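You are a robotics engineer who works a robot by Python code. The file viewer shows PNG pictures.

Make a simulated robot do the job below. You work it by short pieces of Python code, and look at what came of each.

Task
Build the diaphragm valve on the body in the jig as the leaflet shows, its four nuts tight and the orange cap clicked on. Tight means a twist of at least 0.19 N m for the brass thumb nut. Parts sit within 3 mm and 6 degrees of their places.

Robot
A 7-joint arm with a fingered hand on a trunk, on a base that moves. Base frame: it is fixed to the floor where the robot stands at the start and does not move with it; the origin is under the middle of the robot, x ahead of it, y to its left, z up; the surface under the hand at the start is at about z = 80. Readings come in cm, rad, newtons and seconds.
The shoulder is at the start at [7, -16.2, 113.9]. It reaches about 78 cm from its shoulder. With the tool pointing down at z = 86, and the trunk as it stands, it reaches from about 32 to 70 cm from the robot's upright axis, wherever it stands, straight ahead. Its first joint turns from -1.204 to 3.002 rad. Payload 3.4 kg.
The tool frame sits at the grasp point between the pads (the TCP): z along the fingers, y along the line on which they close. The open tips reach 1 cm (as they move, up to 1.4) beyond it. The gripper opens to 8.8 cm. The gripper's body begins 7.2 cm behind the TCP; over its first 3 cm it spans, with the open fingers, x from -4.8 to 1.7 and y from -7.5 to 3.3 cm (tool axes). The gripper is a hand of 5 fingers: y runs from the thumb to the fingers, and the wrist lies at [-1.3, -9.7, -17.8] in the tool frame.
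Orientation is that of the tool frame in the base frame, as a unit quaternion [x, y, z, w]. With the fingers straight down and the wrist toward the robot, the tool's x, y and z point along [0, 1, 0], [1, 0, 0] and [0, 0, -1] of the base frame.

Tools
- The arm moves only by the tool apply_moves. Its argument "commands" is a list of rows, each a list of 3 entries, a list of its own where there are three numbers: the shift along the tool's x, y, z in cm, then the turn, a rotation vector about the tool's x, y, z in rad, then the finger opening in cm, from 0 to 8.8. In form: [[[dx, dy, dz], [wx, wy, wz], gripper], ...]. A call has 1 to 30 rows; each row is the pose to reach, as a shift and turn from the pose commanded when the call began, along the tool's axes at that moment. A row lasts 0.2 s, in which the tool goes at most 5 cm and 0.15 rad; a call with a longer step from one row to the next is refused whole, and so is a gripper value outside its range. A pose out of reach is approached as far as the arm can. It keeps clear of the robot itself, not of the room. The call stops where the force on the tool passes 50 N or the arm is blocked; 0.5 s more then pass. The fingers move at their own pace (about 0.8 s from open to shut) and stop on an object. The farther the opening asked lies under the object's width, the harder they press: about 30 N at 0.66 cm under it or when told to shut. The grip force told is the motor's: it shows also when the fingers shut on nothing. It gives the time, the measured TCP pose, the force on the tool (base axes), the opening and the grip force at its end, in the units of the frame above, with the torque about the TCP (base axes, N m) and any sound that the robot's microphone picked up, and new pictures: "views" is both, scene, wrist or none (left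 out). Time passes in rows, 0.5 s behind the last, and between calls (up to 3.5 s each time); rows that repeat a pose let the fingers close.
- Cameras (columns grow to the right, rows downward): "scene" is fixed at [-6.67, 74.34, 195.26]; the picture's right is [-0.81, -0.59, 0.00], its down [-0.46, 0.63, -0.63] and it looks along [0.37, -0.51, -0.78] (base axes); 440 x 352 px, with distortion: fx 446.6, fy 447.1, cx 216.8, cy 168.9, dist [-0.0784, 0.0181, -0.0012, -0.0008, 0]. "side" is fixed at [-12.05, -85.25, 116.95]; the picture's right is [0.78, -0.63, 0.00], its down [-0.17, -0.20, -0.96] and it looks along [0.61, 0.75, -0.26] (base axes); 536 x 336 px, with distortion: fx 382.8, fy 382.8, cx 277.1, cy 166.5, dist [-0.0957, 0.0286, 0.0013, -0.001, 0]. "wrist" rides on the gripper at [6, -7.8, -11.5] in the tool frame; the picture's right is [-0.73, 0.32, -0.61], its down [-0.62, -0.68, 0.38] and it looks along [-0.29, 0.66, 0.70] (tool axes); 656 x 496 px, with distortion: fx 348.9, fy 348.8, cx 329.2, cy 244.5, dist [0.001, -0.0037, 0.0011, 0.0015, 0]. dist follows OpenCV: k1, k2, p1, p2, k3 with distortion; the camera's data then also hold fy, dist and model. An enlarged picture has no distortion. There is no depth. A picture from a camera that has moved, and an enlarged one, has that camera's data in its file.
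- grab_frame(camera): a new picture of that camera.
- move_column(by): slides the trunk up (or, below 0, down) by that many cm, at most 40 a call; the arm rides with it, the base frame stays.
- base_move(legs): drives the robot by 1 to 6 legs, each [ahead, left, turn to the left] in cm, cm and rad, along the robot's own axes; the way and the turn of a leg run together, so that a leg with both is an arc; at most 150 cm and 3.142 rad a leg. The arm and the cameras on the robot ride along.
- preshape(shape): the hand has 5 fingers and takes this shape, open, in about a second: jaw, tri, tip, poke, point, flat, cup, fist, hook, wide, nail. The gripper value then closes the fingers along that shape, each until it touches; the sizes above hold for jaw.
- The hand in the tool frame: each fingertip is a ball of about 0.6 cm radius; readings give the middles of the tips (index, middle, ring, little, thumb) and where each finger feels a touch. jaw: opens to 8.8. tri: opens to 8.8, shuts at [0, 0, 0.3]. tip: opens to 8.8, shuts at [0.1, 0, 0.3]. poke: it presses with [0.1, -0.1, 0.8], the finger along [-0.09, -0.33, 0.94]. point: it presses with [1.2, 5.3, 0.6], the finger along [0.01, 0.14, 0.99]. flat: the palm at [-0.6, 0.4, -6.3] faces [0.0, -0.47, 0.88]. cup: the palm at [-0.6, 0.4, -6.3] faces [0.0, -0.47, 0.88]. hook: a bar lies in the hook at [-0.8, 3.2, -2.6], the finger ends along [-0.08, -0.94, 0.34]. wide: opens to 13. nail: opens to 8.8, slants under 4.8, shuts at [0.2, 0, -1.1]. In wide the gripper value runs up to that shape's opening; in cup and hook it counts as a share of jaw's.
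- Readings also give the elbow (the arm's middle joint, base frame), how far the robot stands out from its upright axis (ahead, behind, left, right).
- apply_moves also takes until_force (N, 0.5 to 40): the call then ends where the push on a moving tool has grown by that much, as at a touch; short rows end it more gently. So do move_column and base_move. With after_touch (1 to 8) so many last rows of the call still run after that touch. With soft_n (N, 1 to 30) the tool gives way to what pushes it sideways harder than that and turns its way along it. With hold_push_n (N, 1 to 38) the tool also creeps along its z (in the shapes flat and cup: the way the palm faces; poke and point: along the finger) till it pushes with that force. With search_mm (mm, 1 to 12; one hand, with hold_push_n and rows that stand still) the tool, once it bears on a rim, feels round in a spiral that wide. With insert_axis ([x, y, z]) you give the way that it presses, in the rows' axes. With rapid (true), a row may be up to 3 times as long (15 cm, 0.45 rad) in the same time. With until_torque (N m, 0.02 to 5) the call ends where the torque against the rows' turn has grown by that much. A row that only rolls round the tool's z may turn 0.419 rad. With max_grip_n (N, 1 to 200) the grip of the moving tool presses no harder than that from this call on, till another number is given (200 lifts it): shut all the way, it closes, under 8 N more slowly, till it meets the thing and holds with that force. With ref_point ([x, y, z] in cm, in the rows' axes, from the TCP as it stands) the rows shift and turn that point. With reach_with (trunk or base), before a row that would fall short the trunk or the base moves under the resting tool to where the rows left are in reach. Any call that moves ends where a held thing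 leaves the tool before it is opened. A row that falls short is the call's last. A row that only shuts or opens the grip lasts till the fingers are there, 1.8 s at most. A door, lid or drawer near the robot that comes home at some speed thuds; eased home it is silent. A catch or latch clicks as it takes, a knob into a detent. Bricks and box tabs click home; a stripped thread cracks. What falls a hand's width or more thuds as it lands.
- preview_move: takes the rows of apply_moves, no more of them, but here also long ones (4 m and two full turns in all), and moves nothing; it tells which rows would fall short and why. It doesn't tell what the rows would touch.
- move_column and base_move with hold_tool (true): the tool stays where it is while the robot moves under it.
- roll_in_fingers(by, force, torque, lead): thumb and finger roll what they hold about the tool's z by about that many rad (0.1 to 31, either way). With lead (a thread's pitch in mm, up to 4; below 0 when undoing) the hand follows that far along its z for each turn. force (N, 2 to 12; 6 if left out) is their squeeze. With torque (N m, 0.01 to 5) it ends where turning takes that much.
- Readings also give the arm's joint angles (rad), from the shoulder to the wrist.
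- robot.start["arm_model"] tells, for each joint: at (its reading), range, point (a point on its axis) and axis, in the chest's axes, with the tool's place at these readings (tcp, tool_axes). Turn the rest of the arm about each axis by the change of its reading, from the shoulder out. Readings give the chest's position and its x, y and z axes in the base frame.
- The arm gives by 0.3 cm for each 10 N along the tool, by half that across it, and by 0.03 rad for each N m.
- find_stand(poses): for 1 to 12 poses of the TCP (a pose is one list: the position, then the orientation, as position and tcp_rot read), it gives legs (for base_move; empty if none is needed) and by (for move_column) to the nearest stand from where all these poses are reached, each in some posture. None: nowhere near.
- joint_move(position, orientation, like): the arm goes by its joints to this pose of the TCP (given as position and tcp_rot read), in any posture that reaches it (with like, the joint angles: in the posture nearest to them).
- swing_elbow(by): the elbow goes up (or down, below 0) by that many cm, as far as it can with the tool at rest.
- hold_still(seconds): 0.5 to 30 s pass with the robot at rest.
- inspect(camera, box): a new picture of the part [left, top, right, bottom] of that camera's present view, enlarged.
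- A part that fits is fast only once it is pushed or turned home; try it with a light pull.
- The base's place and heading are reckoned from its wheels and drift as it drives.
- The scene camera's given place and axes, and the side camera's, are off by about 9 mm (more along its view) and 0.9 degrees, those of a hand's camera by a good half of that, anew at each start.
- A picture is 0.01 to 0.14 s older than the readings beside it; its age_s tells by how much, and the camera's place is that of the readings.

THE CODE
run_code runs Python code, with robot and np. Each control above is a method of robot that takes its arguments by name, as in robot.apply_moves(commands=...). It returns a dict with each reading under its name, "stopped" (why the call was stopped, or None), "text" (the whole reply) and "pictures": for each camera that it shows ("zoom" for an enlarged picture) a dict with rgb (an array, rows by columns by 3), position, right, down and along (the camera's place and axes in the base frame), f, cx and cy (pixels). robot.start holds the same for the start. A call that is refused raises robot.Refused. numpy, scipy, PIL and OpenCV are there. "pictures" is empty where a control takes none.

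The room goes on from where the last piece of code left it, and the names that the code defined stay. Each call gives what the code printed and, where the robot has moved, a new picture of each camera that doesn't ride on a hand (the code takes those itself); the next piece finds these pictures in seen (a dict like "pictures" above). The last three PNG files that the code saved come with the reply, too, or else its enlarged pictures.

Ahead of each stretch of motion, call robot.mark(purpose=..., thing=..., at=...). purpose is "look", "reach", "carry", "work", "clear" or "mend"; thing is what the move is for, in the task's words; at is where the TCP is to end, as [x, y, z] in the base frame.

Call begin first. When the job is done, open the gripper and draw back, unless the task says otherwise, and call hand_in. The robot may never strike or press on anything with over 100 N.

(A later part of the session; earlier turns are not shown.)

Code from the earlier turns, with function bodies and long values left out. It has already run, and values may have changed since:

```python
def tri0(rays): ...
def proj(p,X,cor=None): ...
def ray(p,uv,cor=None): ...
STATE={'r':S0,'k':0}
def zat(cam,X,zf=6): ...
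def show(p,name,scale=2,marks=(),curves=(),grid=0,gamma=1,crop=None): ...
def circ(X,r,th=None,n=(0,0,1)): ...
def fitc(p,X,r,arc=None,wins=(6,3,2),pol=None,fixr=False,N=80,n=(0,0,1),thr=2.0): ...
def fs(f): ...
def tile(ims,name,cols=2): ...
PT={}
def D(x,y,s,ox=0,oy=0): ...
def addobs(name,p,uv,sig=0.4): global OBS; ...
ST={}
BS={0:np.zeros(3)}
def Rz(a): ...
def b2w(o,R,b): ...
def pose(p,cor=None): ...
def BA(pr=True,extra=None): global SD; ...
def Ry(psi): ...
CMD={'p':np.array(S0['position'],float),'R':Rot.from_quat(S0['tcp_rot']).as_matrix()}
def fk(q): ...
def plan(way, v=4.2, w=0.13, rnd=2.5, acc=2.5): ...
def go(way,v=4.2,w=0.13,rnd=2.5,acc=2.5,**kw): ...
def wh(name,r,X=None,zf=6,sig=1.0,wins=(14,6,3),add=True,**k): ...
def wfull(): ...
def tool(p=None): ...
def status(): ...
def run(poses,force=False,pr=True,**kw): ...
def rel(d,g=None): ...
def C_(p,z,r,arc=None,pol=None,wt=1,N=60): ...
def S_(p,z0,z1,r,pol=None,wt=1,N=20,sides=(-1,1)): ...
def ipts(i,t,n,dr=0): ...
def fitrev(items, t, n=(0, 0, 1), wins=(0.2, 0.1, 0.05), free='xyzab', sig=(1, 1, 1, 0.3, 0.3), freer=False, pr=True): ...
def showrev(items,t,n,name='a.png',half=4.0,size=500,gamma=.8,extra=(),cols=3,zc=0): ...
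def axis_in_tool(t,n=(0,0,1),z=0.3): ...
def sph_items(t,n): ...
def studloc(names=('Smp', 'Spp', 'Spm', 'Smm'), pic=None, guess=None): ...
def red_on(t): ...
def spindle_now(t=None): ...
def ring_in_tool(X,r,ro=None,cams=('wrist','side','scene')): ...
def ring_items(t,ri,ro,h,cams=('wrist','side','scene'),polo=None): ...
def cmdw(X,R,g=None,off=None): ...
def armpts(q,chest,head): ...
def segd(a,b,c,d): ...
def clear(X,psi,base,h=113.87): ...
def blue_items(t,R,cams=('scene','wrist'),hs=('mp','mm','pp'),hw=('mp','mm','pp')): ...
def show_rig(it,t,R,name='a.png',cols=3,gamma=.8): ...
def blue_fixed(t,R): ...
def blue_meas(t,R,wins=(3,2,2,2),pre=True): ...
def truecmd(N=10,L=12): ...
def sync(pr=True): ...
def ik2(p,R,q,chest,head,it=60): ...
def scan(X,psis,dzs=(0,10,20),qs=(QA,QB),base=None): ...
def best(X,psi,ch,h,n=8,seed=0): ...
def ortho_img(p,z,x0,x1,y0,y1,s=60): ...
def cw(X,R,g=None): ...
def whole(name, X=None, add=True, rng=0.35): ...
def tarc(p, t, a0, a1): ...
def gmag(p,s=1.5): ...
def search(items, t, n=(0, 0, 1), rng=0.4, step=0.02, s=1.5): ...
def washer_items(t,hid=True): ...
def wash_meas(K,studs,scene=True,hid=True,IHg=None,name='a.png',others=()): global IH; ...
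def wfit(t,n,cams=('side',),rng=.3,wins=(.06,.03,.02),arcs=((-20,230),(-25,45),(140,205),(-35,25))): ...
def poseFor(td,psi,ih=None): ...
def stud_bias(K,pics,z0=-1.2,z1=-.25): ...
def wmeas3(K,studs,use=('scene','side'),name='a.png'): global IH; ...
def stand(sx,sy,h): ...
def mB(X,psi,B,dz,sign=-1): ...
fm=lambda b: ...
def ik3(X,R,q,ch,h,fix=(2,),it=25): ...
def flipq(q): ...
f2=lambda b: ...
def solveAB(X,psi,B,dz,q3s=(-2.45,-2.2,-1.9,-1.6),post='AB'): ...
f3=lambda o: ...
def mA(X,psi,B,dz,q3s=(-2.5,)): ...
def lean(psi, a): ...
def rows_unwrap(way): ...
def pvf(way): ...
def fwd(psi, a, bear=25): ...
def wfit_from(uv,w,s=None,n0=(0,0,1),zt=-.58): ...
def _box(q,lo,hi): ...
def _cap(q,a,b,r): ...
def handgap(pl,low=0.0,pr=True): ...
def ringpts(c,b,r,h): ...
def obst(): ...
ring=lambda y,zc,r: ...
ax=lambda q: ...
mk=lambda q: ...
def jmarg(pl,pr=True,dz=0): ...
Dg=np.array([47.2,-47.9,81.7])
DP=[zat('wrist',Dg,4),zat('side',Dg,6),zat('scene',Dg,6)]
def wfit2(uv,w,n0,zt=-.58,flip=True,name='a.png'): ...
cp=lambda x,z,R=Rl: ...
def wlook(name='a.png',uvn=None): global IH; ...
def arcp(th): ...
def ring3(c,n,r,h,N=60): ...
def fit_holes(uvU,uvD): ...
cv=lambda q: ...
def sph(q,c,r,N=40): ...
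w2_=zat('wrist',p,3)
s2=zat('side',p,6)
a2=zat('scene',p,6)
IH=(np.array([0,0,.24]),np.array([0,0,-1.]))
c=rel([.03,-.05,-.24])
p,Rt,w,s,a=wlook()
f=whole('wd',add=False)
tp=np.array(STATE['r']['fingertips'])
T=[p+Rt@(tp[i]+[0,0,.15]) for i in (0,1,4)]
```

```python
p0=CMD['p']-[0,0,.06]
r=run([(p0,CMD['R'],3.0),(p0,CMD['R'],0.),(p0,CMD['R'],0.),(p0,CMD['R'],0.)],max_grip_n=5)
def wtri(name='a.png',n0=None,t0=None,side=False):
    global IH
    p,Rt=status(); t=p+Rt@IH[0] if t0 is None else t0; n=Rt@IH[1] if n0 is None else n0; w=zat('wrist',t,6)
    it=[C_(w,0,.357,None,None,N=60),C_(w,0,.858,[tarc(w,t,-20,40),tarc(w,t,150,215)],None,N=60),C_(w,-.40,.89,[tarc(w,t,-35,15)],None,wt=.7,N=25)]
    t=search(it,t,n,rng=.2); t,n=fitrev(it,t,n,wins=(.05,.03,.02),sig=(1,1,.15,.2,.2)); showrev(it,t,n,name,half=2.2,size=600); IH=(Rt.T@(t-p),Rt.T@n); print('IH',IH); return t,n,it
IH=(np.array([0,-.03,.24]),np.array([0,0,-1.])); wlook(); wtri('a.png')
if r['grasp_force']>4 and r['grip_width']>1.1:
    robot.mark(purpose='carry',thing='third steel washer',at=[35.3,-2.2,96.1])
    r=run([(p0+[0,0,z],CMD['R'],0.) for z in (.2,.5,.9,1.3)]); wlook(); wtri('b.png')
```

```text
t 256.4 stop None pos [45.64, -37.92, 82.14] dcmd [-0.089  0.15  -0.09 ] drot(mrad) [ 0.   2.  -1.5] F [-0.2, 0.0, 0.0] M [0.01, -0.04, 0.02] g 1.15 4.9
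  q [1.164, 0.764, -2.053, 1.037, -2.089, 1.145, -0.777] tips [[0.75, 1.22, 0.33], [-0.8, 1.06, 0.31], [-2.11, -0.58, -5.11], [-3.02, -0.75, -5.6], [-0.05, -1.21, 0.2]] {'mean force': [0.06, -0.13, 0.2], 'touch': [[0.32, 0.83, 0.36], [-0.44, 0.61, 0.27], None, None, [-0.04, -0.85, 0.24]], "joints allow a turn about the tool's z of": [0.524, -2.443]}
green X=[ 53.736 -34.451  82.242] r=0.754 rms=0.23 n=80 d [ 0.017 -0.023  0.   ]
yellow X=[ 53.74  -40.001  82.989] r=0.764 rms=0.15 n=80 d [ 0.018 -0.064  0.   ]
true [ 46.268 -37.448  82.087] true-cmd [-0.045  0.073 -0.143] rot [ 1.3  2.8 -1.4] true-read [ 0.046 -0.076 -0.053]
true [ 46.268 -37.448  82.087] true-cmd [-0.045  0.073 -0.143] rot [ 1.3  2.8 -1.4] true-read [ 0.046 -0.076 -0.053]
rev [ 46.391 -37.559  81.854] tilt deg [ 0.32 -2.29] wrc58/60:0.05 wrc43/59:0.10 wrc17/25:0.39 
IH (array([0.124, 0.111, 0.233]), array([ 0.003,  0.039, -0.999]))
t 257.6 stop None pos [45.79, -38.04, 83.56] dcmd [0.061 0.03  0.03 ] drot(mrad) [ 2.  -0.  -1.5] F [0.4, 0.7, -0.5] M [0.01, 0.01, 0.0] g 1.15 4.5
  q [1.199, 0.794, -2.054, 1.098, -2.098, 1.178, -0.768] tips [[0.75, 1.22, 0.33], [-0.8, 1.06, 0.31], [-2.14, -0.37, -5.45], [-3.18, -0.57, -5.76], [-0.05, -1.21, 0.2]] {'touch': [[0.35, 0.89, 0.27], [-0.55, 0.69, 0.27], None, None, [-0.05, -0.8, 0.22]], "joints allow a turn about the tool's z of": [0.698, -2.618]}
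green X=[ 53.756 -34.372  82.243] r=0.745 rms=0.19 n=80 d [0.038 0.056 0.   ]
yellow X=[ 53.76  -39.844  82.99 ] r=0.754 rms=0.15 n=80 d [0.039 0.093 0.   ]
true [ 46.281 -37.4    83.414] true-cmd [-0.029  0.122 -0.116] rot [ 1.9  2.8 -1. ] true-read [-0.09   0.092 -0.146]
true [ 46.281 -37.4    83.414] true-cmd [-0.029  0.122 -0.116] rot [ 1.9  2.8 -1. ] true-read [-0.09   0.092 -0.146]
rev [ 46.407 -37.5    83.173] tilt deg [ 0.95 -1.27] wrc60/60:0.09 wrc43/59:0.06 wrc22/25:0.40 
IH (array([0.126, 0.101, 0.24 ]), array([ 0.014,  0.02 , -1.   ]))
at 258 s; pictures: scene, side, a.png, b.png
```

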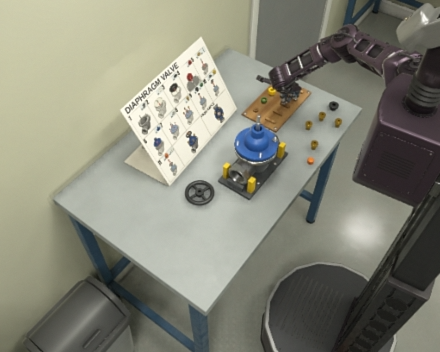

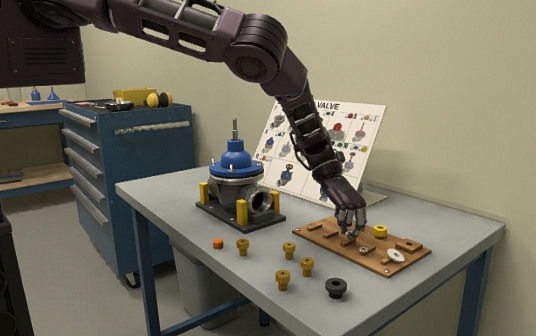

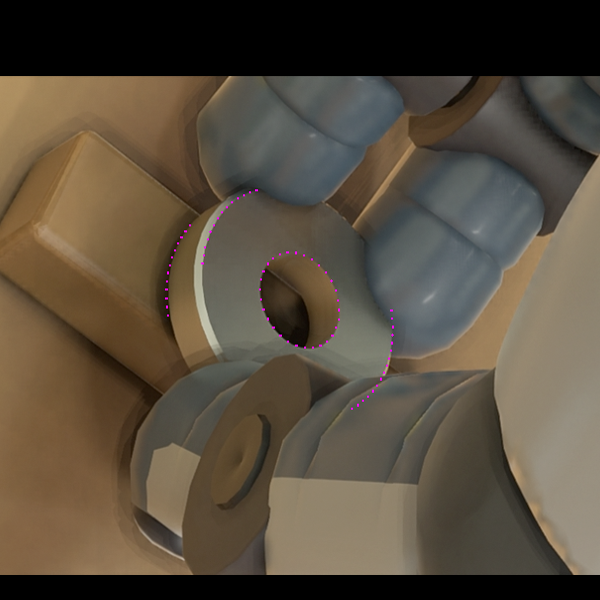

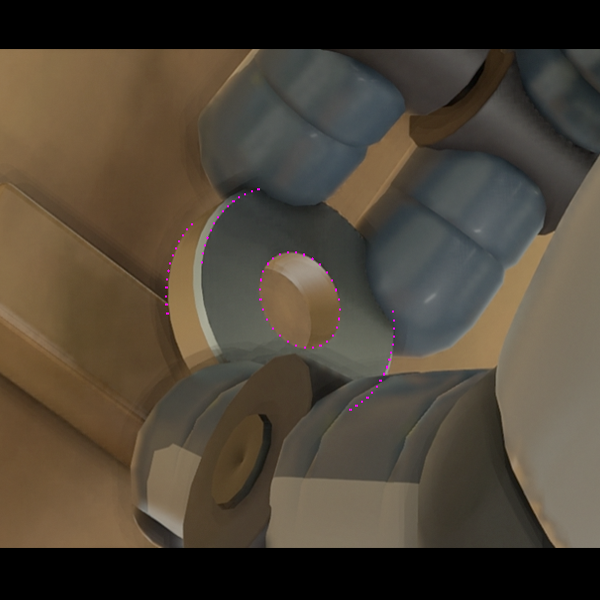

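```python
def ease(X,R,q3=-2.3,q6=1.2,seed=None):
    # the orientation nearest to R (world) at which the wrist bends no more than q6
    r=STATE['r']; ch=np.array(r['chest position']); h=r['robot x, y, heading'][2]; p_,R_,_=cw(X,R); q=np.array(r['joint angles'] if seed is None else seed); q[2]=q3
    for i in range(8):
        q,e,m,el=ik3(p_,R_,q,ch,h,it=30)
        if q[5]<=q6+.005: break
        q2=q.copy(); q2[5]=q[5]-.6*(q[5]-q6); R_=Rz(h)@fk(q2)[1]
    Rw=b2w(p_,R_,STATE['b'])[1]; print('ease',np.round(X,1),'tilt',round(np.degrees(np.arccos(-Rw[2,2])),1),'q',np.round(q,2),round(e,2)); return Rw
X,R=poseFor(PT['Smp']+[0,0,1.5],-127); print(X)
wp=[([46.3,-35,88],-86),([43.5,-22,103],-82),([38.5,-10,108],-100),([34.8,-2.4,106.5],-122),(X+[-.3,.2,4],-127)]
way=[cw(x,ease(np.array(x,float),Ry(y))) for x,y in wp[:-1]]+[cw(wp[-1][0],R),cw(X,R)]
pl=plan(way,v=2.8,w=.1,rnd=3); print(len(pl),pvf(pl)); jmarg(pl); handgap(pl,low=1.2)
```

```text
[35.276 -2.058 96.167]
ease [ 46.3 -35.   88. ] tilt 0.0 q [ 1.44  0.82 -2.3   1.34 -2.04  1.19 -0.68] 0.0
ease [ 43.5 -22.  103. ] tilt 24.2 q [ 1.94  1.06 -2.3   2.01 -1.93  1.2  -0.64] 0.0
ease [ 38.5 -10.  108. ] tilt 30.0 q [ 2.1   0.73 -2.3   2.1  -1.43  1.21 -0.1 ] 0.0
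ease [ 34.8  -2.4 106.5] tilt 18.6 q [ 2.05  0.34 -2.3   1.93 -1.03  1.2   0.33] 0.0
26 ok
jm 0.29/6 0.24/6 0.23/6 0.22/6 0.21/6 0.21/6 0.21/6 0.21/6 0.22/6 0.22/6 0.20/6 0.18/6 0.19/6 0.20/6 0.23/6 0.24/6 0.24/6 0.24/6 0.24/6 0.23/6 0.18/6 0.17/6 0.12/6 0.05/6 0.05/6 0.06/6 q [ 1.75  0.02 -2.45  1.51 -0.97  1.36  0.31]
12.9wr 13.0bo 12.9bo 12.4th 11.9th 11.5ti 11.1ti 11.1ti 10.9ti 11.3ti 9.7th 7.7ti 5.4ti 3.9ti 3.5ti 2.8ti 2.1ti 2.2ti 3.1ti 4.3ti 4.1fi 3.9fi 3.4ti 2.9ti 1.5ti 1.1ti | min (np.float64(1.0783258951108143), 'tips', array([35.3, -2.1, 96.2]))
at 258 s; pictures: scene, side
```

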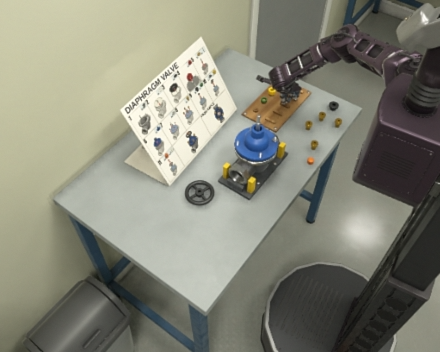

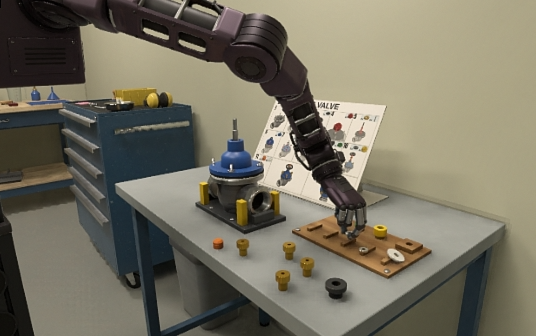

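```python
way=[cw(x,ease(np.array(x,float),Ry(y),-2.36,1.24)) for x,y in wp[:-1]]
Re=ease(X,R,-2.45,1.32); X=PT['Smp']+[0,0,1.5]-Re@IH[0]
way+=[cw(X+[-.3,.2,4],ease(X+[0,0,4],R,-2.42,1.3)),cw(X,Re)]
pl=plan(way,v=2.8,w=.1,rnd=3); jmarg(pl); assert handgap(pl,low=1.2)>.9
run(pl)
w=wfull(); t=PT['Smp']+[0,0,1.4]; tile([show(w,None,1.1,marks=[proj(w,PT[n]) for n in ['Smm','Smp','Spm','Spp','neck']]),show(zat('side',t,6),None,1.4),show(zat('scene',t,6),None,1.5)],'b.png',2)
```

```text
ease [ 46.3 -35.   88. ] tilt 0.0 q [ 1.47  0.8  -2.36  1.34 -2.01  1.16 -0.66] 0.0
ease [ 43.5 -22.  103. ] tilt 19.8 q [ 1.97  0.98 -2.36  2.   -1.9   1.24 -0.59] 0.0
ease [ 38.5 -10.  108. ] tilt 22.4 q [ 2.13  0.6  -2.36  2.05 -1.36  1.25 -0.08] 0.0
ease [ 34.8  -2.4 106.5] tilt 12.5 q [ 2.07  0.23 -2.36  1.87 -0.95  1.24  0.29] 0.0
ease [35.3 -2.1 96.2] tilt 0.6 q [ 1.76  0.03 -2.45  1.54 -0.97  1.32  0.32] 0.0
ease [ 35.3  -2.1 100.2] tilt 3.6 q [ 1.88  0.09 -2.42  1.65 -0.94  1.3   0.33] 0.0
jm 0.29/6 0.24/6 0.23/6 0.20/6 0.19/6 0.17/6 0.20/6 0.20/6 0.20/6 0.19/6 0.17/6 0.17/6 0.17/6 0.20/6 0.22/6 0.22/6 0.22/6 0.22/6 0.22/6 0.20/6 0.15/6 0.13/6 0.11/6 0.09/6 q [ 1.76  0.03 -2.45  1.54 -0.97  1.32  0.32]
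12.9wr 13.0bo 12.9bo 12.3th 11.8th 11.4ti 11.1ti 11.0ti 10.9ti 11.0th 8.9th 7.2ti 4.9ti 3.5ti 3.2ti 2.4ti 2.1ti 2.6ti 3.8ti 4.1fi 3.7ti 2.9ti 1.5ti 1.1ti | min (np.float64(1.091758417182508), 'tips', array([35.3, -2.1, 96.2]))
t 262.8 stop None pos [34.94, -2.15, 96.23] dcmd [-0.126  0.348  0.06 ] drot(mrad) [ 0.3  2.8 -2.9] F [-0.4, -0.5, -0.8] M [-0.01, -0.02, 0.0] g 1.03 4.7
  q [1.728, 0.054, -2.391, 1.532, -1.019, 1.374, 0.351] tips [[0.75, 1.22, 0.33], [-0.81, 0.9, 0.27], [-2.14, -0.37, -5.45], [-3.08, -0.53, -5.82], [0.08, -1.23, 0.33]] {'touch': [[0.49, 0.9, 0.32], [-0.42, 0.69, 0.29], None, None, [0.08, -0.82, 0.3]], "joints allow a turn about the tool's z of": [2.269, -3.491]}
at 263 s; pictures: scene, side, b.png
```

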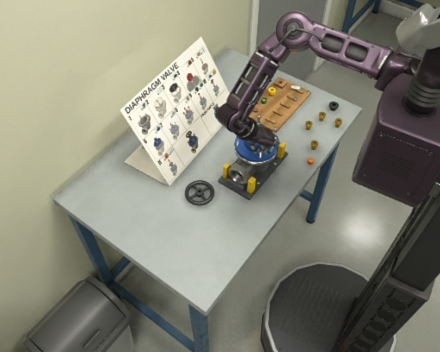

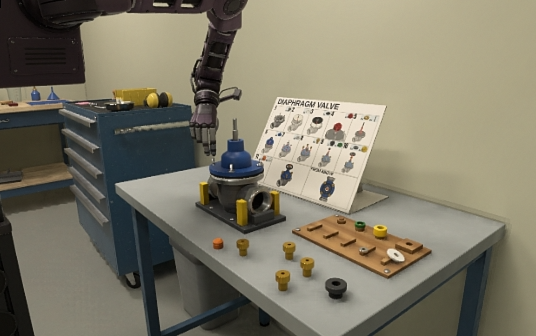

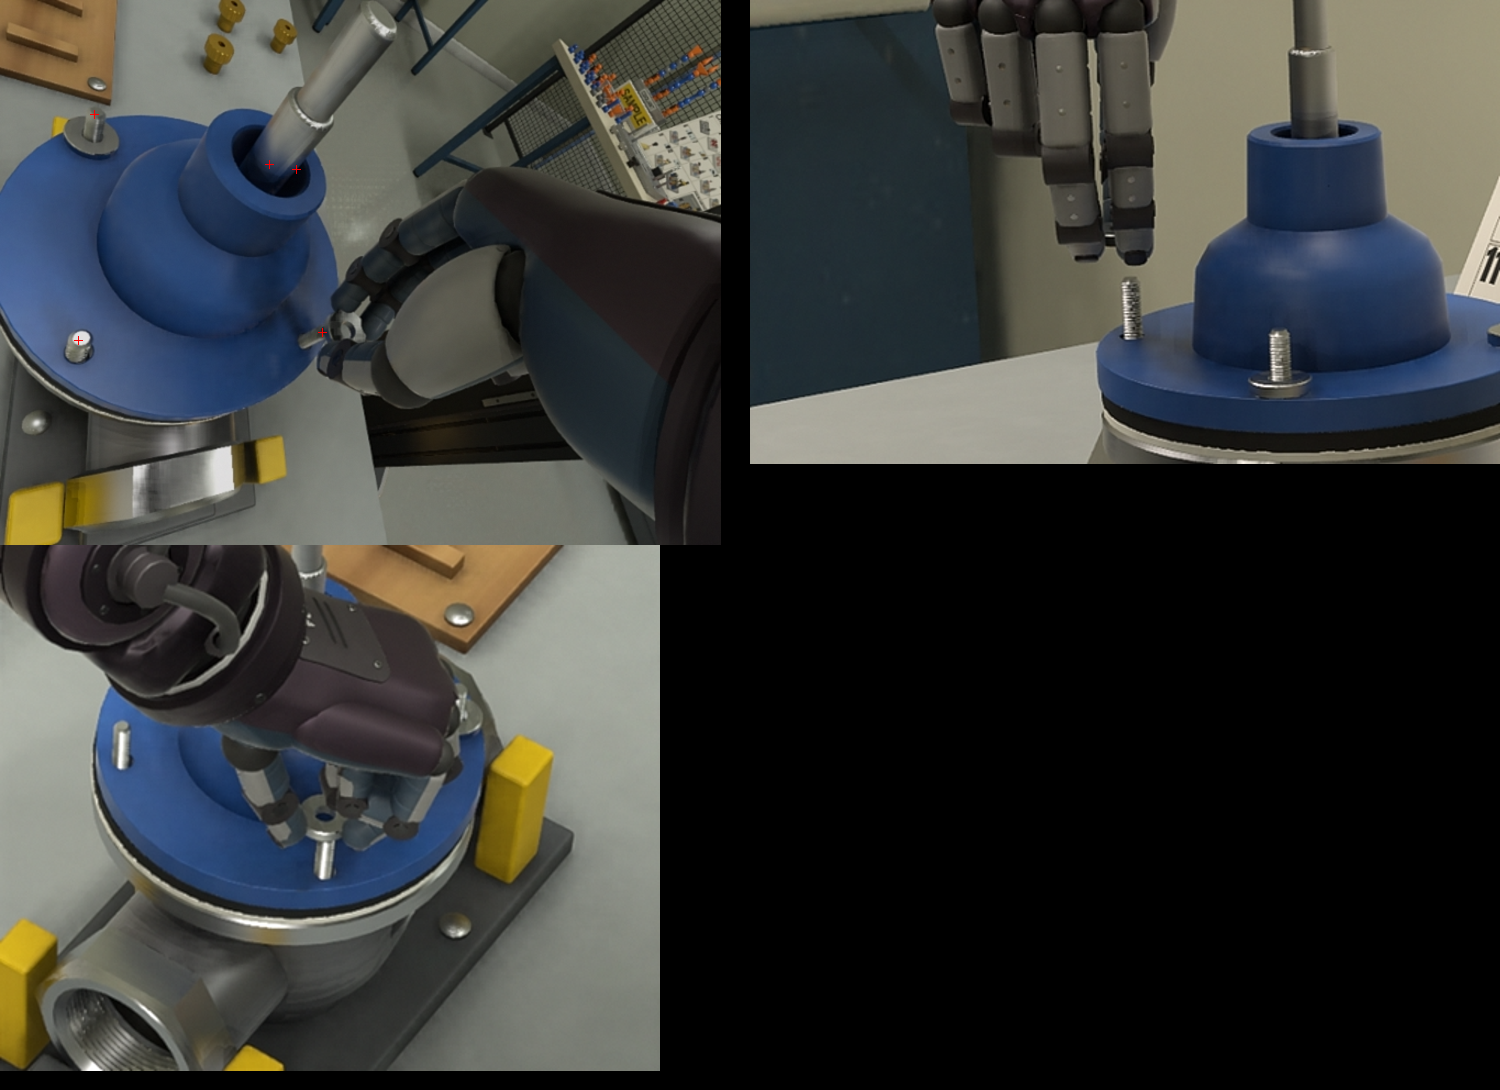

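```python
def wm(K,studs,scene=True,name='a.png'):
    global IH
    studloc(studs); f=wh('neck',1.318,pol=None,wins=(10,5,3,2),arc=[(-110,110)],zf=4,add=False)
    p,Rt=status(); t=p+Rt@IH[0]; n=Rt@IH[1]; w=zat('wrist',t,6)
    it=[C_(w,0,.357,None,None,N=60),C_(w,0,.858,[tarc(w,t,-20,40),tarc(w,t,165,205)],None,N=60),C_(w,-.40,.89,[tarc(w,t,-35,15)],None,wt=.7,N=25)]
    t=search(it,t,n,rng=.2); t,n=fitrev(it,t,n,wins=(.05,.03,.02),sig=(1,1,.1,.2,.2))
    if scene: it+=[C_(zat('scene',t,6),0,.357,None,None,wt=2,N=30)]; t,n=fitrev(it,t,n,wins=(.06,.035,.025),sig=(1,1,.2,.1,.1))
    showrev(it,t,n,name,half=2.2,size=600,extra=[PT[K]]); IH=(Rt.T@(t-p),Rt.T@n); print('IH',IH,'ERR',t-.4*n-PT[K]); return t,n
t,n=wm('Smp',('Spp','Spm','Smp'))
```

```text
shift -0.05 -0.075 5.3
Spp X=[43.611 -2.283 94.431] r=0.200 rms=0.35 n=80 [-0.06  -0.065  0.   ] 
Spm X=[ 43.622 -10.643  94.432] r=0.200 rms=0.49 n=17 [-0.052 -0.069  0.   ] rejected
Smp X=[35.25 -2.29 94.43] r=0.200 rms=0.52 n=18 [-0.066 -0.07   0.   ] rejected
station [ 0.    -0.     0.     0.044  0.047 -0.015]
neck X=[39.339 -6.519 99.05 ] r=1.342 rms=0.21 n=69 d [-0.083 -0.096  0.   ]
true [35.19  -1.624 96.332] true-cmd [-0.096  0.444  0.161] rot [-1.4  2.8 -3.6] true-read [0.033 0.097 0.102]
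rev [35.246 -1.812 96.045] tilt deg [ 0.54 -1.41] wrc47/60:0.10 wrc47/60:0.11 wrc24/25:0.36 
rev [35.231 -1.818 96.027] tilt deg [ 0.74 -1.48] wrc47/60:0.12 wrc48/60:0.12 wrc25/25:0.39 scc20/30:0.23 
IH (array([0.149, 0.13 , 0.305]), array([ 0.031,  0.008, -0.999])) ERR [-0.089  0.419  1.198]
at 263 s; pictures: a.png
```

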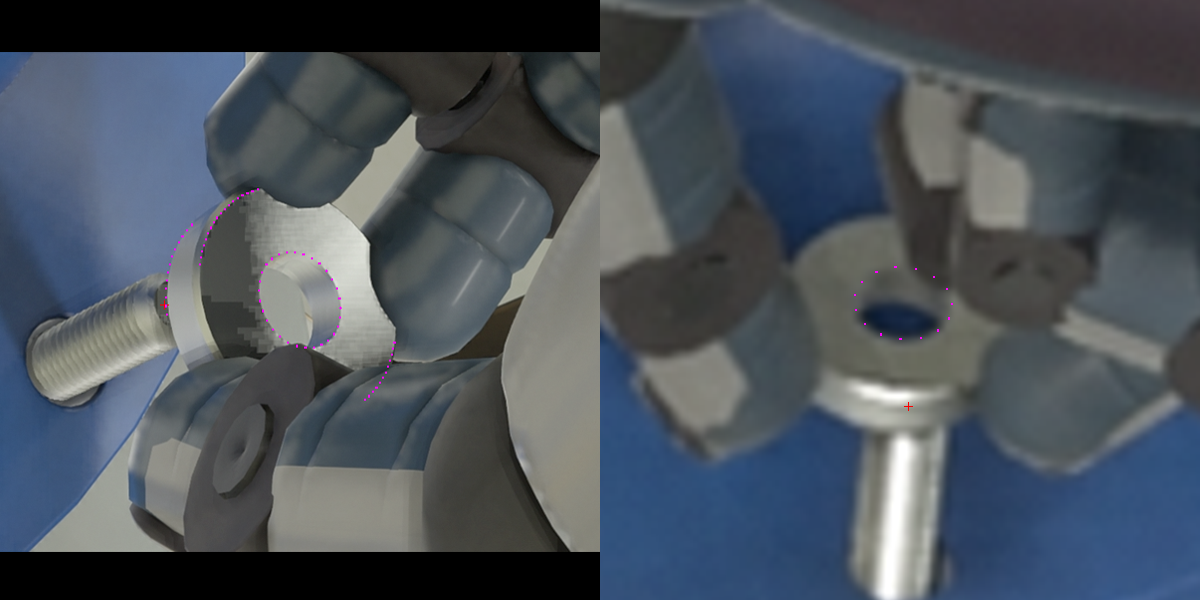

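```python
def locv(studs,K=None):
    # station from stud tips and the neck's mouth
    studloc(studs); w_=zat('wrist',PT['neck'],4); f=fitc(w_,PT['neck'],1.318,wins=(10,5,3,2),pol=None,arc=[(-110,110)],fixr=True); print('neck',fs(f),f['X']-PT['neck'])
    if f['n']>50: addobs('neck',w_,f['uv'],1.)
    BA(False); print('station',ST.get(STATE['k']))
def wm(K,studs,scene=True,name='a.png'):
    global IH
    locv(studs)
    p,Rt=status(); t=p+Rt@IH[0]; n=Rt@IH[1]; w=zat('wrist',t,6)
    it=[C_(w,0,.357,None,None,N=60),C_(w,0,.858,[tarc(w,t,-20,40),tarc(w,t,165,205)],None,N=60),C_(w,-.40,.89,[tarc(w,t,-35,15)],None,wt=.7,N=25)]
    t=search(it,t,n,rng=.2); t,n=fitrev(it,t,n,wins=(.05,.03,.02),sig=(1,1,.1,.2,.2))
    if scene: a=zat('scene',t,6); it+=[C_(a,0,.357,[(-90,90)],None,wt=2,N=20),C_(a,-.4,.89,[(-40,40)],None,wt=2,N=14)]; t,n=fitrev(it,t,n,wins=(.06,.035,.025),sig=(1,1,.2,.1,.1))
    ims=[]
    for q in [w]+([a] if scene else []):
        st=[proj(q,circ(PT[K],.2,np.linspace(0,6.28,24))),proj(q,ipts(S_(q,-1.7,-.1,.275,N=20),PT[K],np.array([0,0,1.]),0))]; u,v=proj(q,t-[0,0,.8]); h=min(2.4*q['f']/np.linalg.norm(t-pose(q)[0]),300)
        ims.append(show(q,None,330/h,curves=st+[proj(q,ipts(i,t,n,0))[::2] for i in it if i['p'] is q],crop=(u-h,v-h,u+h,v+h),gamma=.8).resize((660,660)))
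    tile(ims,name,2); IH=(Rt.T@(t-p),Rt.T@n); print('IH',IH,'ERR',t-.4*n-PT[K]); return t,n
t,n=wm('Smp',('Spp','Spm'))
```

```text
shift 0.0 0.0 11.0
Spp X=[43.668 -2.223 94.43 ] r=0.200 rms=0.35 n=80 [-0.002  0.001  0.   ] 
Spm X=[ 43.663 -10.572  94.43 ] r=0.200 rms=0.38 n=17 [-0.009  0.005  0.   ] rejected
station [ 0.    -0.     0.     0.044  0.047 -0.015]
neck X=[39.367 -6.513 99.05 ] r=1.318 rms=0.51 n=42 [-0.055 -0.091  0.   ]
station [ 0.    -0.     0.     0.044  0.047 -0.015]
true [35.19  -1.625 96.332] true-cmd [-0.096  0.443  0.161] rot [-1.4  2.8 -3.6] true-read [0.034 0.096 0.102]
rev [35.246 -1.811 96.047] tilt deg [ 0.59 -1.52] wrc47/60:0.09 wrc43/59:0.08 wrc22/25:0.32 
rev [35.238 -1.814 96.036] tilt deg [ 0.71 -1.47] wrc49/60:0.09 wrc43/59:0.10 wrc25/25:0.36 scc18/20:0.12 scc9/14:0.13 
IH (array([0.151, 0.123, 0.296]), array([ 0.031,  0.009, -0.999])) ERR [-0.082  0.423  1.207]
at 263 s; pictures: a.png
```

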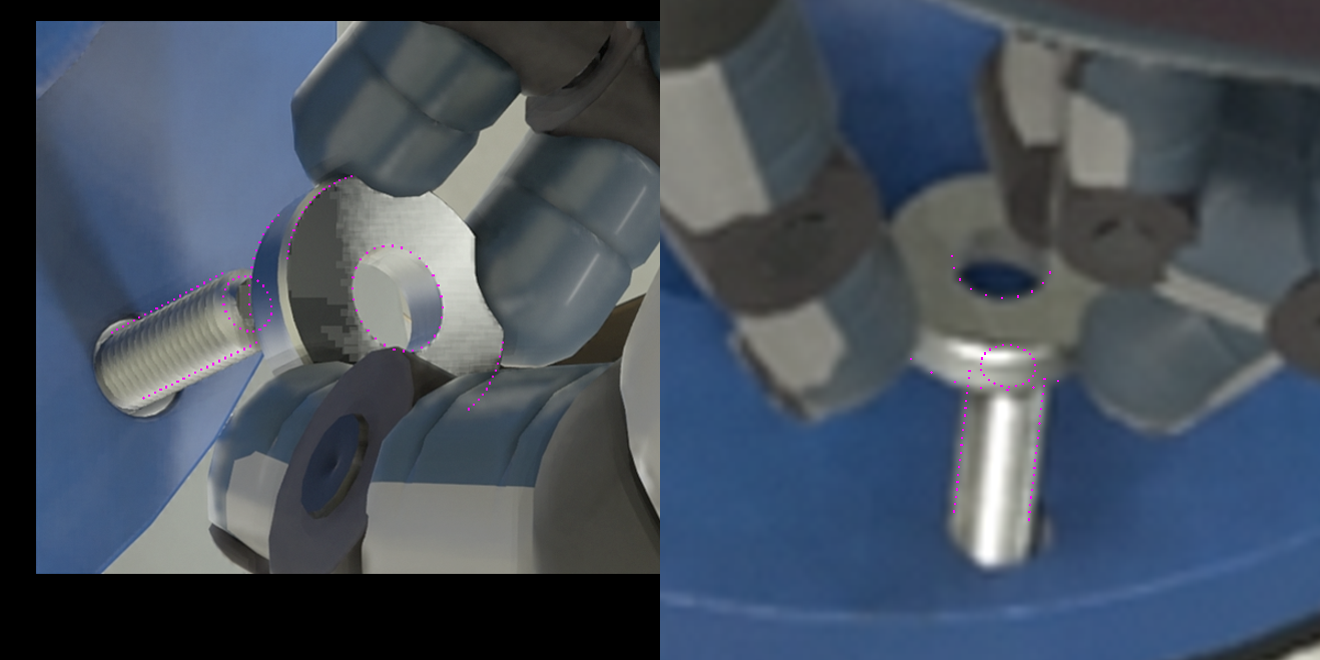

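```python
def nudge(err,dz,k=.6,v=.35):
    # command change that takes out err (world xy), trusting the present lag only by k
    p,Rt=tool(); cp_,_=b2w(CMD['p'],CMD['R'],STATE['b']); lag=p-cp_; d=np.r_[-np.array(err[:2]),dz]+(1-k)*lag
    return (CMD['p']+Rz(-BS[STATE['b']][2])@d,CMD['R'],CMD['g'])
e=t-.4*n-PT['Smp']; go([nudge(e,.35-e[2])],v=.35,acc=1.5)
t,n=wm('Smp',('Spp','Spm'))
```

```text
t 263.9 stop None pos [35.07, -2.64, 95.26] dcmd [-0.037  0.105 -0.118] drot(mrad) [-0.3  0.9 -2.9] F [0.9, -0.2, -0.3] M [0.0, -0.04, 0.0] g 1.1 4.7
  q [1.71, 0.059, -2.402, 1.525, -1.037, 1.36, 0.347] tips [[0.75, 1.22, 0.33], [-0.81, 0.9, 0.27], [-2.14, -0.37, -5.45], [-3.08, -0.53, -5.82], [0.0, -1.14, 0.15]] {'touch': [[0.42, 0.91, 0.24], [-0.54, 0.61, 0.26], None, None, [0.01, -0.79, 0.21]], "joints allow a turn about the tool's z of": [2.443, -2.443]}
shift -0.05 0.1 16.9
Spp X=[43.615 -2.136 94.43 ] r=0.200 rms=0.50 n=80 [-0.054  0.087  0.   ] 
Spm X=[ 43.624 -10.473  94.43 ] r=0.200 rms=0.46 n=64 [-0.048  0.105  0.   ] 
station [-0.    -0.    -0.     0.043 -0.066  0.022]
neck X=[39.423 -6.415 99.05 ] r=1.318 rms=0.26 n=70 [0.006 0.005 0.   ]
station [-0.    -0.    -0.     0.042 -0.065  0.023]
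true [35.217 -2.103 95.276] true-cmd [-0.111  0.217 -0.102] rot [-1.   0.8 -2.2] true-read [-0.073  0.113  0.016]
rev [35.297 -2.242 95.049] tilt deg [-0.09 -1.58] wrc53/60:0.13 wrc47/60:0.15 wrc20/25:0.46 
rev [35.313 -2.236 95.073] tilt deg [-0.27 -2.19] wrc53/60:0.20 wrc49/60:0.15 wrc23/25:0.47 scc15/20:0.34 scc13/14:0.40 
IH (array([0.156, 0.048, 0.204]), array([ 0.026,  0.027, -0.999])) ERR [0.006 0.004 0.241]
at 264 s; pictures: scene, side, a.png
```

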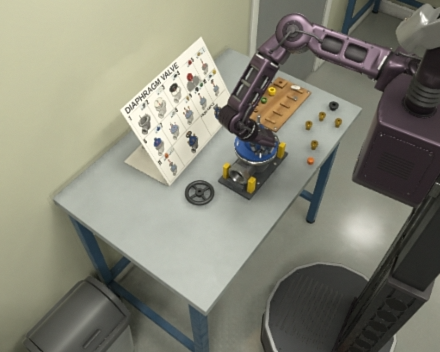

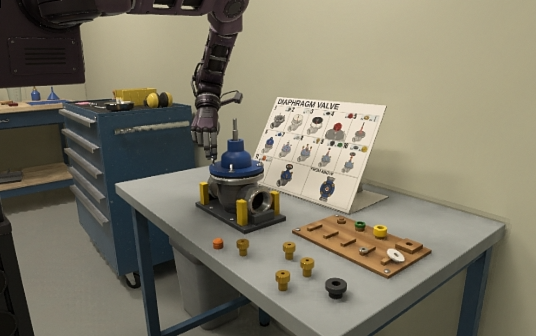

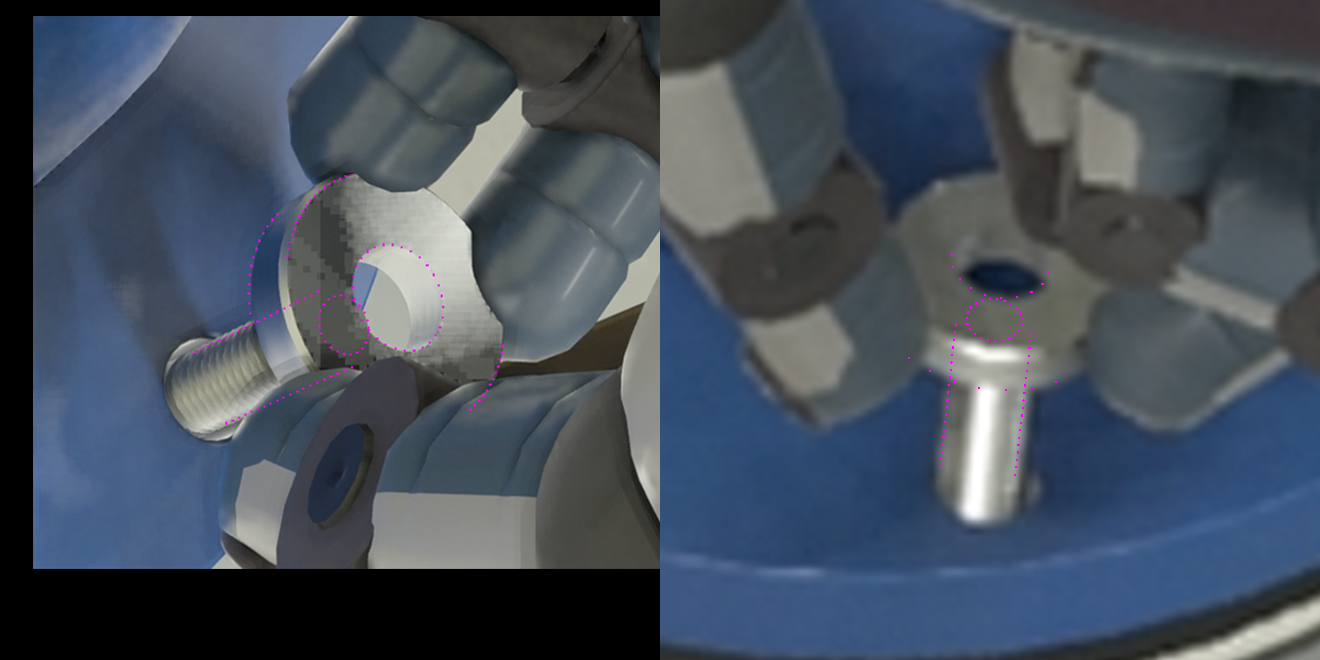

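```python
p0=CMD['p'].copy(); R0=CMD['R']
r=run([(p0+[0,.0,-z],R0,0.) for z in (.15,.32,.5,.72,.95,1.15,1.25)],until_force=2.5)
t,n=wm('Smp',('Spp','Spm'))
```

```text
t 265.7 stop None pos [35.07, -2.53, 94.11] dcmd [-0.037  0.215 -0.018] drot(mrad) [-0.3  0.9 -2.9] F [0.4, -0.3, 1.0] M [-0.01, -0.01, 0.0] g 1.11 5.3
  q [1.676, 0.051, -2.412, 1.494, -1.049, 1.349, 0.34] tips [[0.75, 1.22, 0.33], [-0.81, 0.9, 0.27], [-2.14, -0.37, -5.45], [-3.08, -0.53, -5.82], [0.0, -1.14, 0.15]] {'touch': [[0.41, 0.86, 0.32], [-0.46, 0.61, 0.32], None, None, [0.0, -0.77, 0.27]], "joints allow a turn about the tool's z of": [2.443, -2.443]}
shift 0.025 0.025 8.0
Spp X=[43.692 -2.194 94.433] r=0.200 rms=0.54 n=53 [0.027 0.025 0.   ] 
Spm X=[ 43.694 -10.568  94.434] r=0.200 rms=0.52 n=7 [0.024 0.007 0.   ] rejected
station [-0.     0.    -0.    -0.022 -0.019  0.007]
neck X=[39.461 -6.365 99.046] r=1.318 rms=0.40 n=41 [0.042 0.054 0.   ]
station [-0.     0.    -0.    -0.022 -0.019  0.007]
true [35.291 -2.102 93.92 ] true-cmd [-0.033  0.217 -0.208] rot [ 1.4  1.4 -3.1] true-read [ 0.006  0.003 -0.19 ]
rev [35.346 -2.251 93.67 ] tilt deg [ 1.27 -0.95] wrc32/60:0.23 wrc48/60:0.10 wrc24/25:0.28 
rev [35.392 -2.239 93.741] tilt deg [-2.86 -6.01] wrc36/60:0.24 wrc53/60:0.32 wrc25/25:0.13 scc12/20:0.27 scc8/14:0.36 
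IH (array([0.163, 0.049, 0.18 ]), array([ 0.029,  0.106, -0.994])) ERR [ 0.103  0.025 -1.089]
at 266 s; pictures: scene, side, a.png
```

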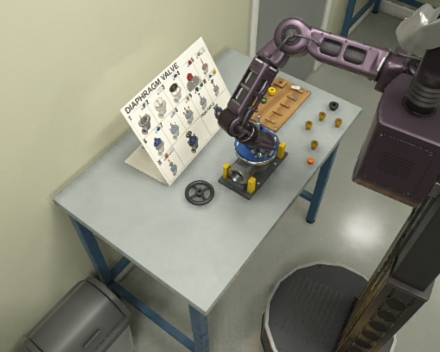

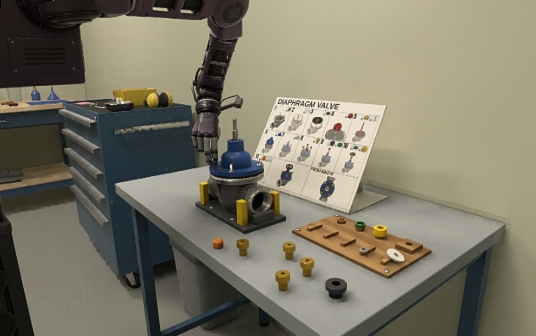

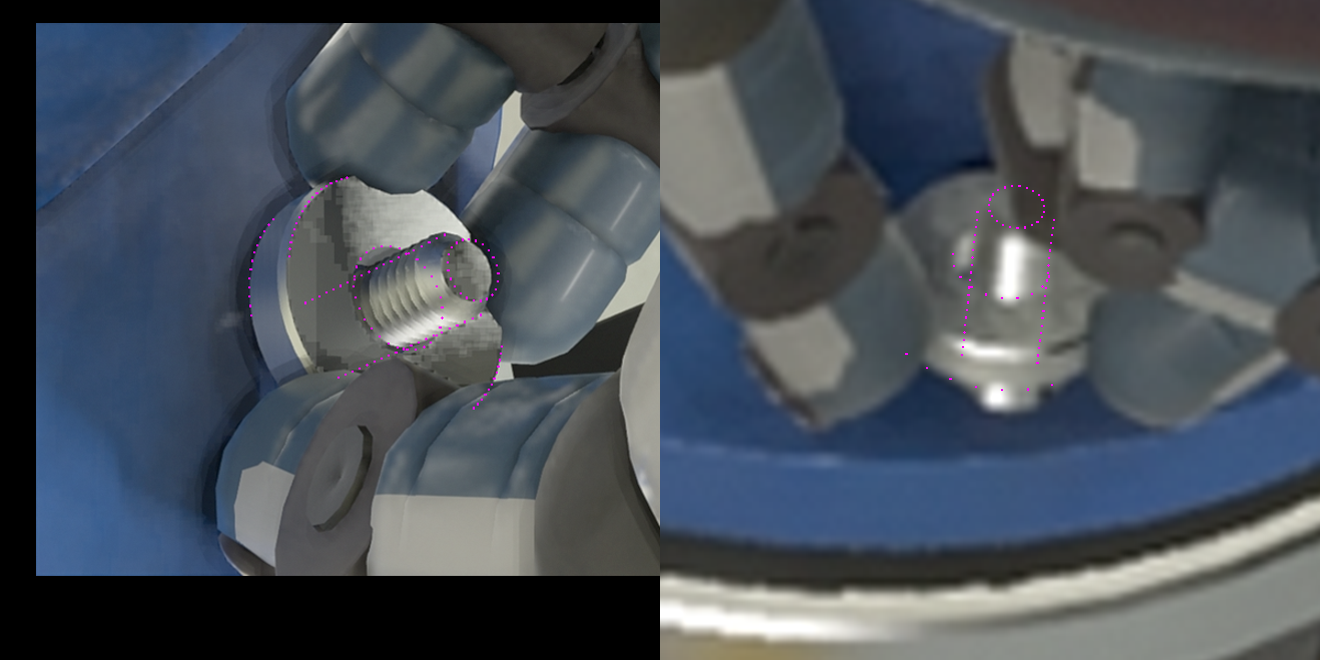

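```python
tile([show(q,None,1.2 if q['cam']=='wrist' else 3,grid=50 if q['cam']=='wrist' else 25,crop=None if q['cam']=='wrist' else (q['rgb'].shape[1]/2-110,q['rgb'].shape[0]/2-80,q['rgb'].shape[1]/2+110,q['rgb'].shape[0]/2+80),marks=[proj(q,Dg)]) for q in DP],'a.png',2)
print([proj(q,Dg) for q in DP])
```

```text
[array([328.959, 250.716]), array([264.009, 163.832]), array([218.74 , 176.474])]
at 266 s; pictures: a.png
```

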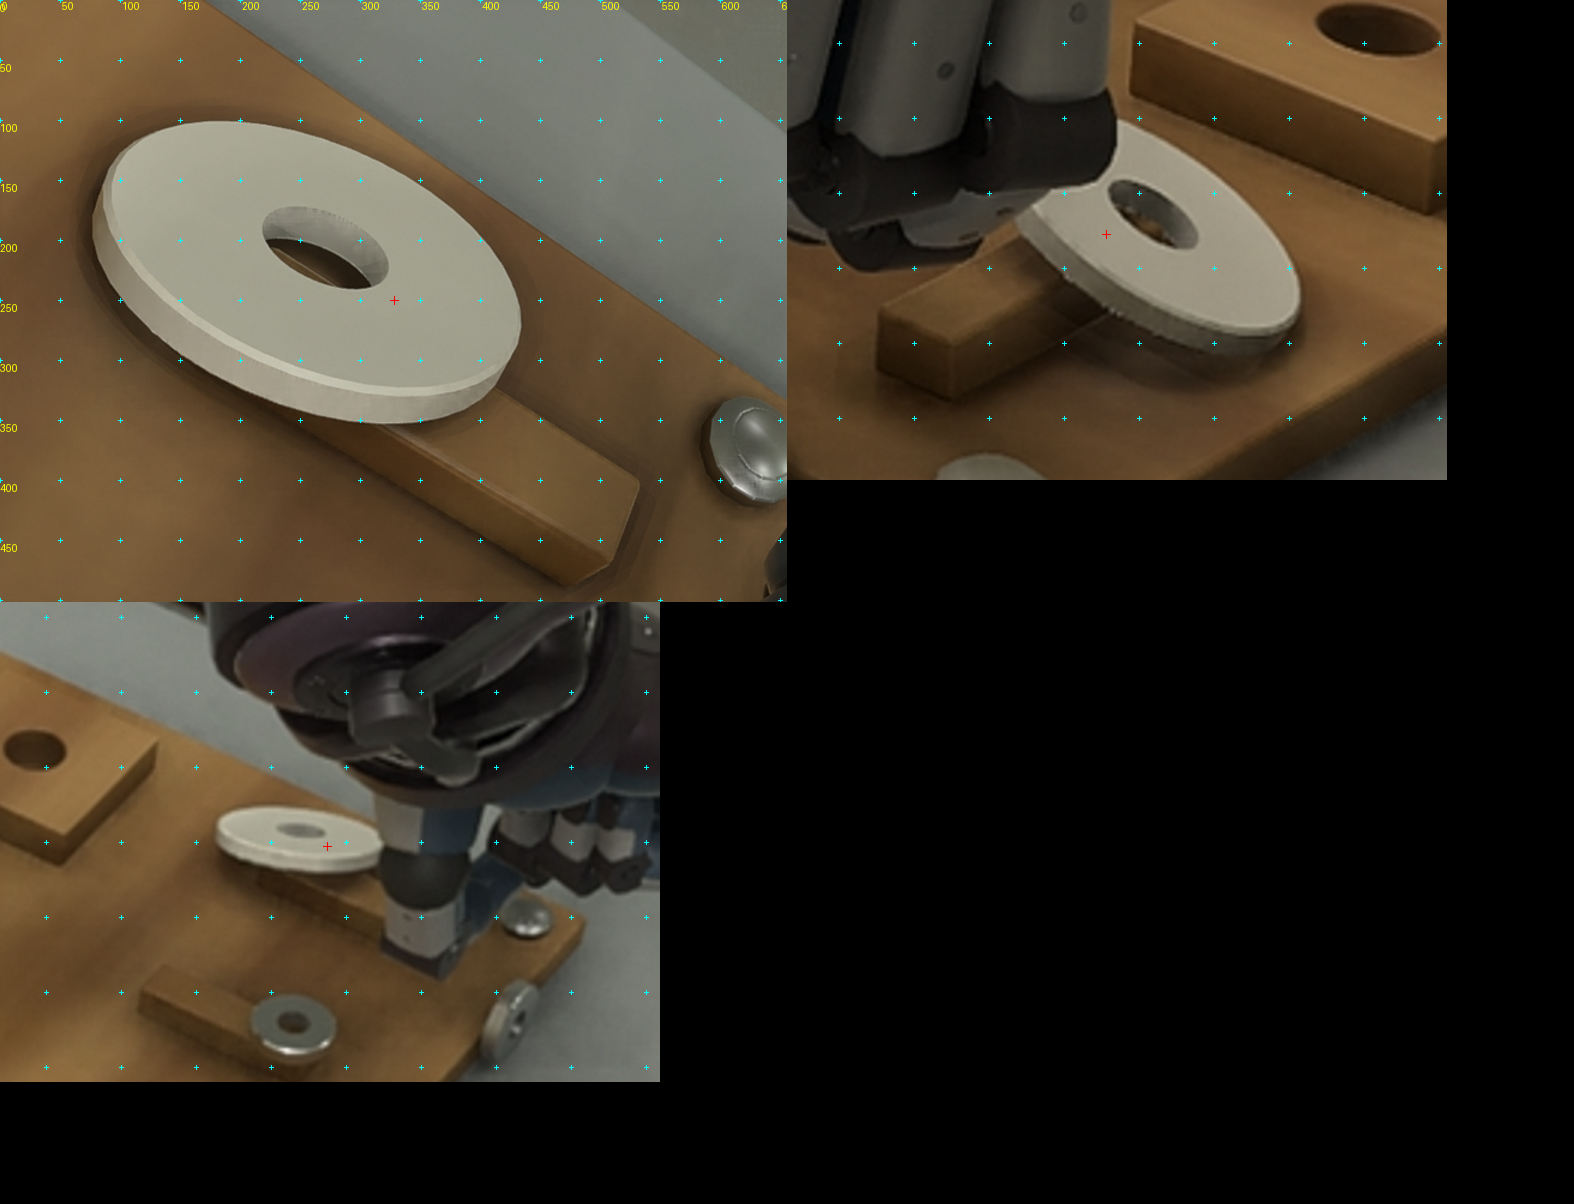

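```python
qw,qs,qc=DP
t0,e=tri0([ray(qw,D(325,248,1.2)),ray(qs,D(1153-787+3*158,214+3*88,3)),ray(qc,D(301+3*110,830-602+3*96,3))])[:2]; print(t0,e)
n0=np.array([0,-.47,.88])
it=[C_(qw,0,.55,None,None,N=60),C_(qw,0,1.76,[(-80,80)],None,N=60),C_(qw,-.38,1.78,[(-60,60)],None,N=40),C_(qs,0,.55,None,None,N=30),C_(qs,0,1.76,[(0,170)],None,N=40),C_(qc,0,.55,None,None,N=20)]
t,n=fitrev(it,t0,n0,wins=(.2,.1,.06,.04),sig=(1,1,1,.5,.5),freer=True); showrev(it,t,n,'a.png',half=2.6,size=520); DISC=(t.copy(),n.copy()); print(DISC)
```

```text
[ 47.92  -48.005  81.665] [np.float64(0.009060893697635616), np.float64(0.011014965094321342), np.float64(0.008205220988208714)]
rev [ 47.926 -47.966  81.732] tilt deg [ 10.88 -21.01] wrc60/60:0.11 wrc52/60:0.19 wrc35/40:0.26 sic24/30:0.33 sic31/40:0.09 scc20/20:0.07 ('r', array([0.542, 1.828, 1.752, 0.558, 1.79 , 0.523]))
(array([ 47.926, -47.966,  81.732]), array([ 0.19 , -0.367,  0.911]))
at 266 s; pictures: a.png
```

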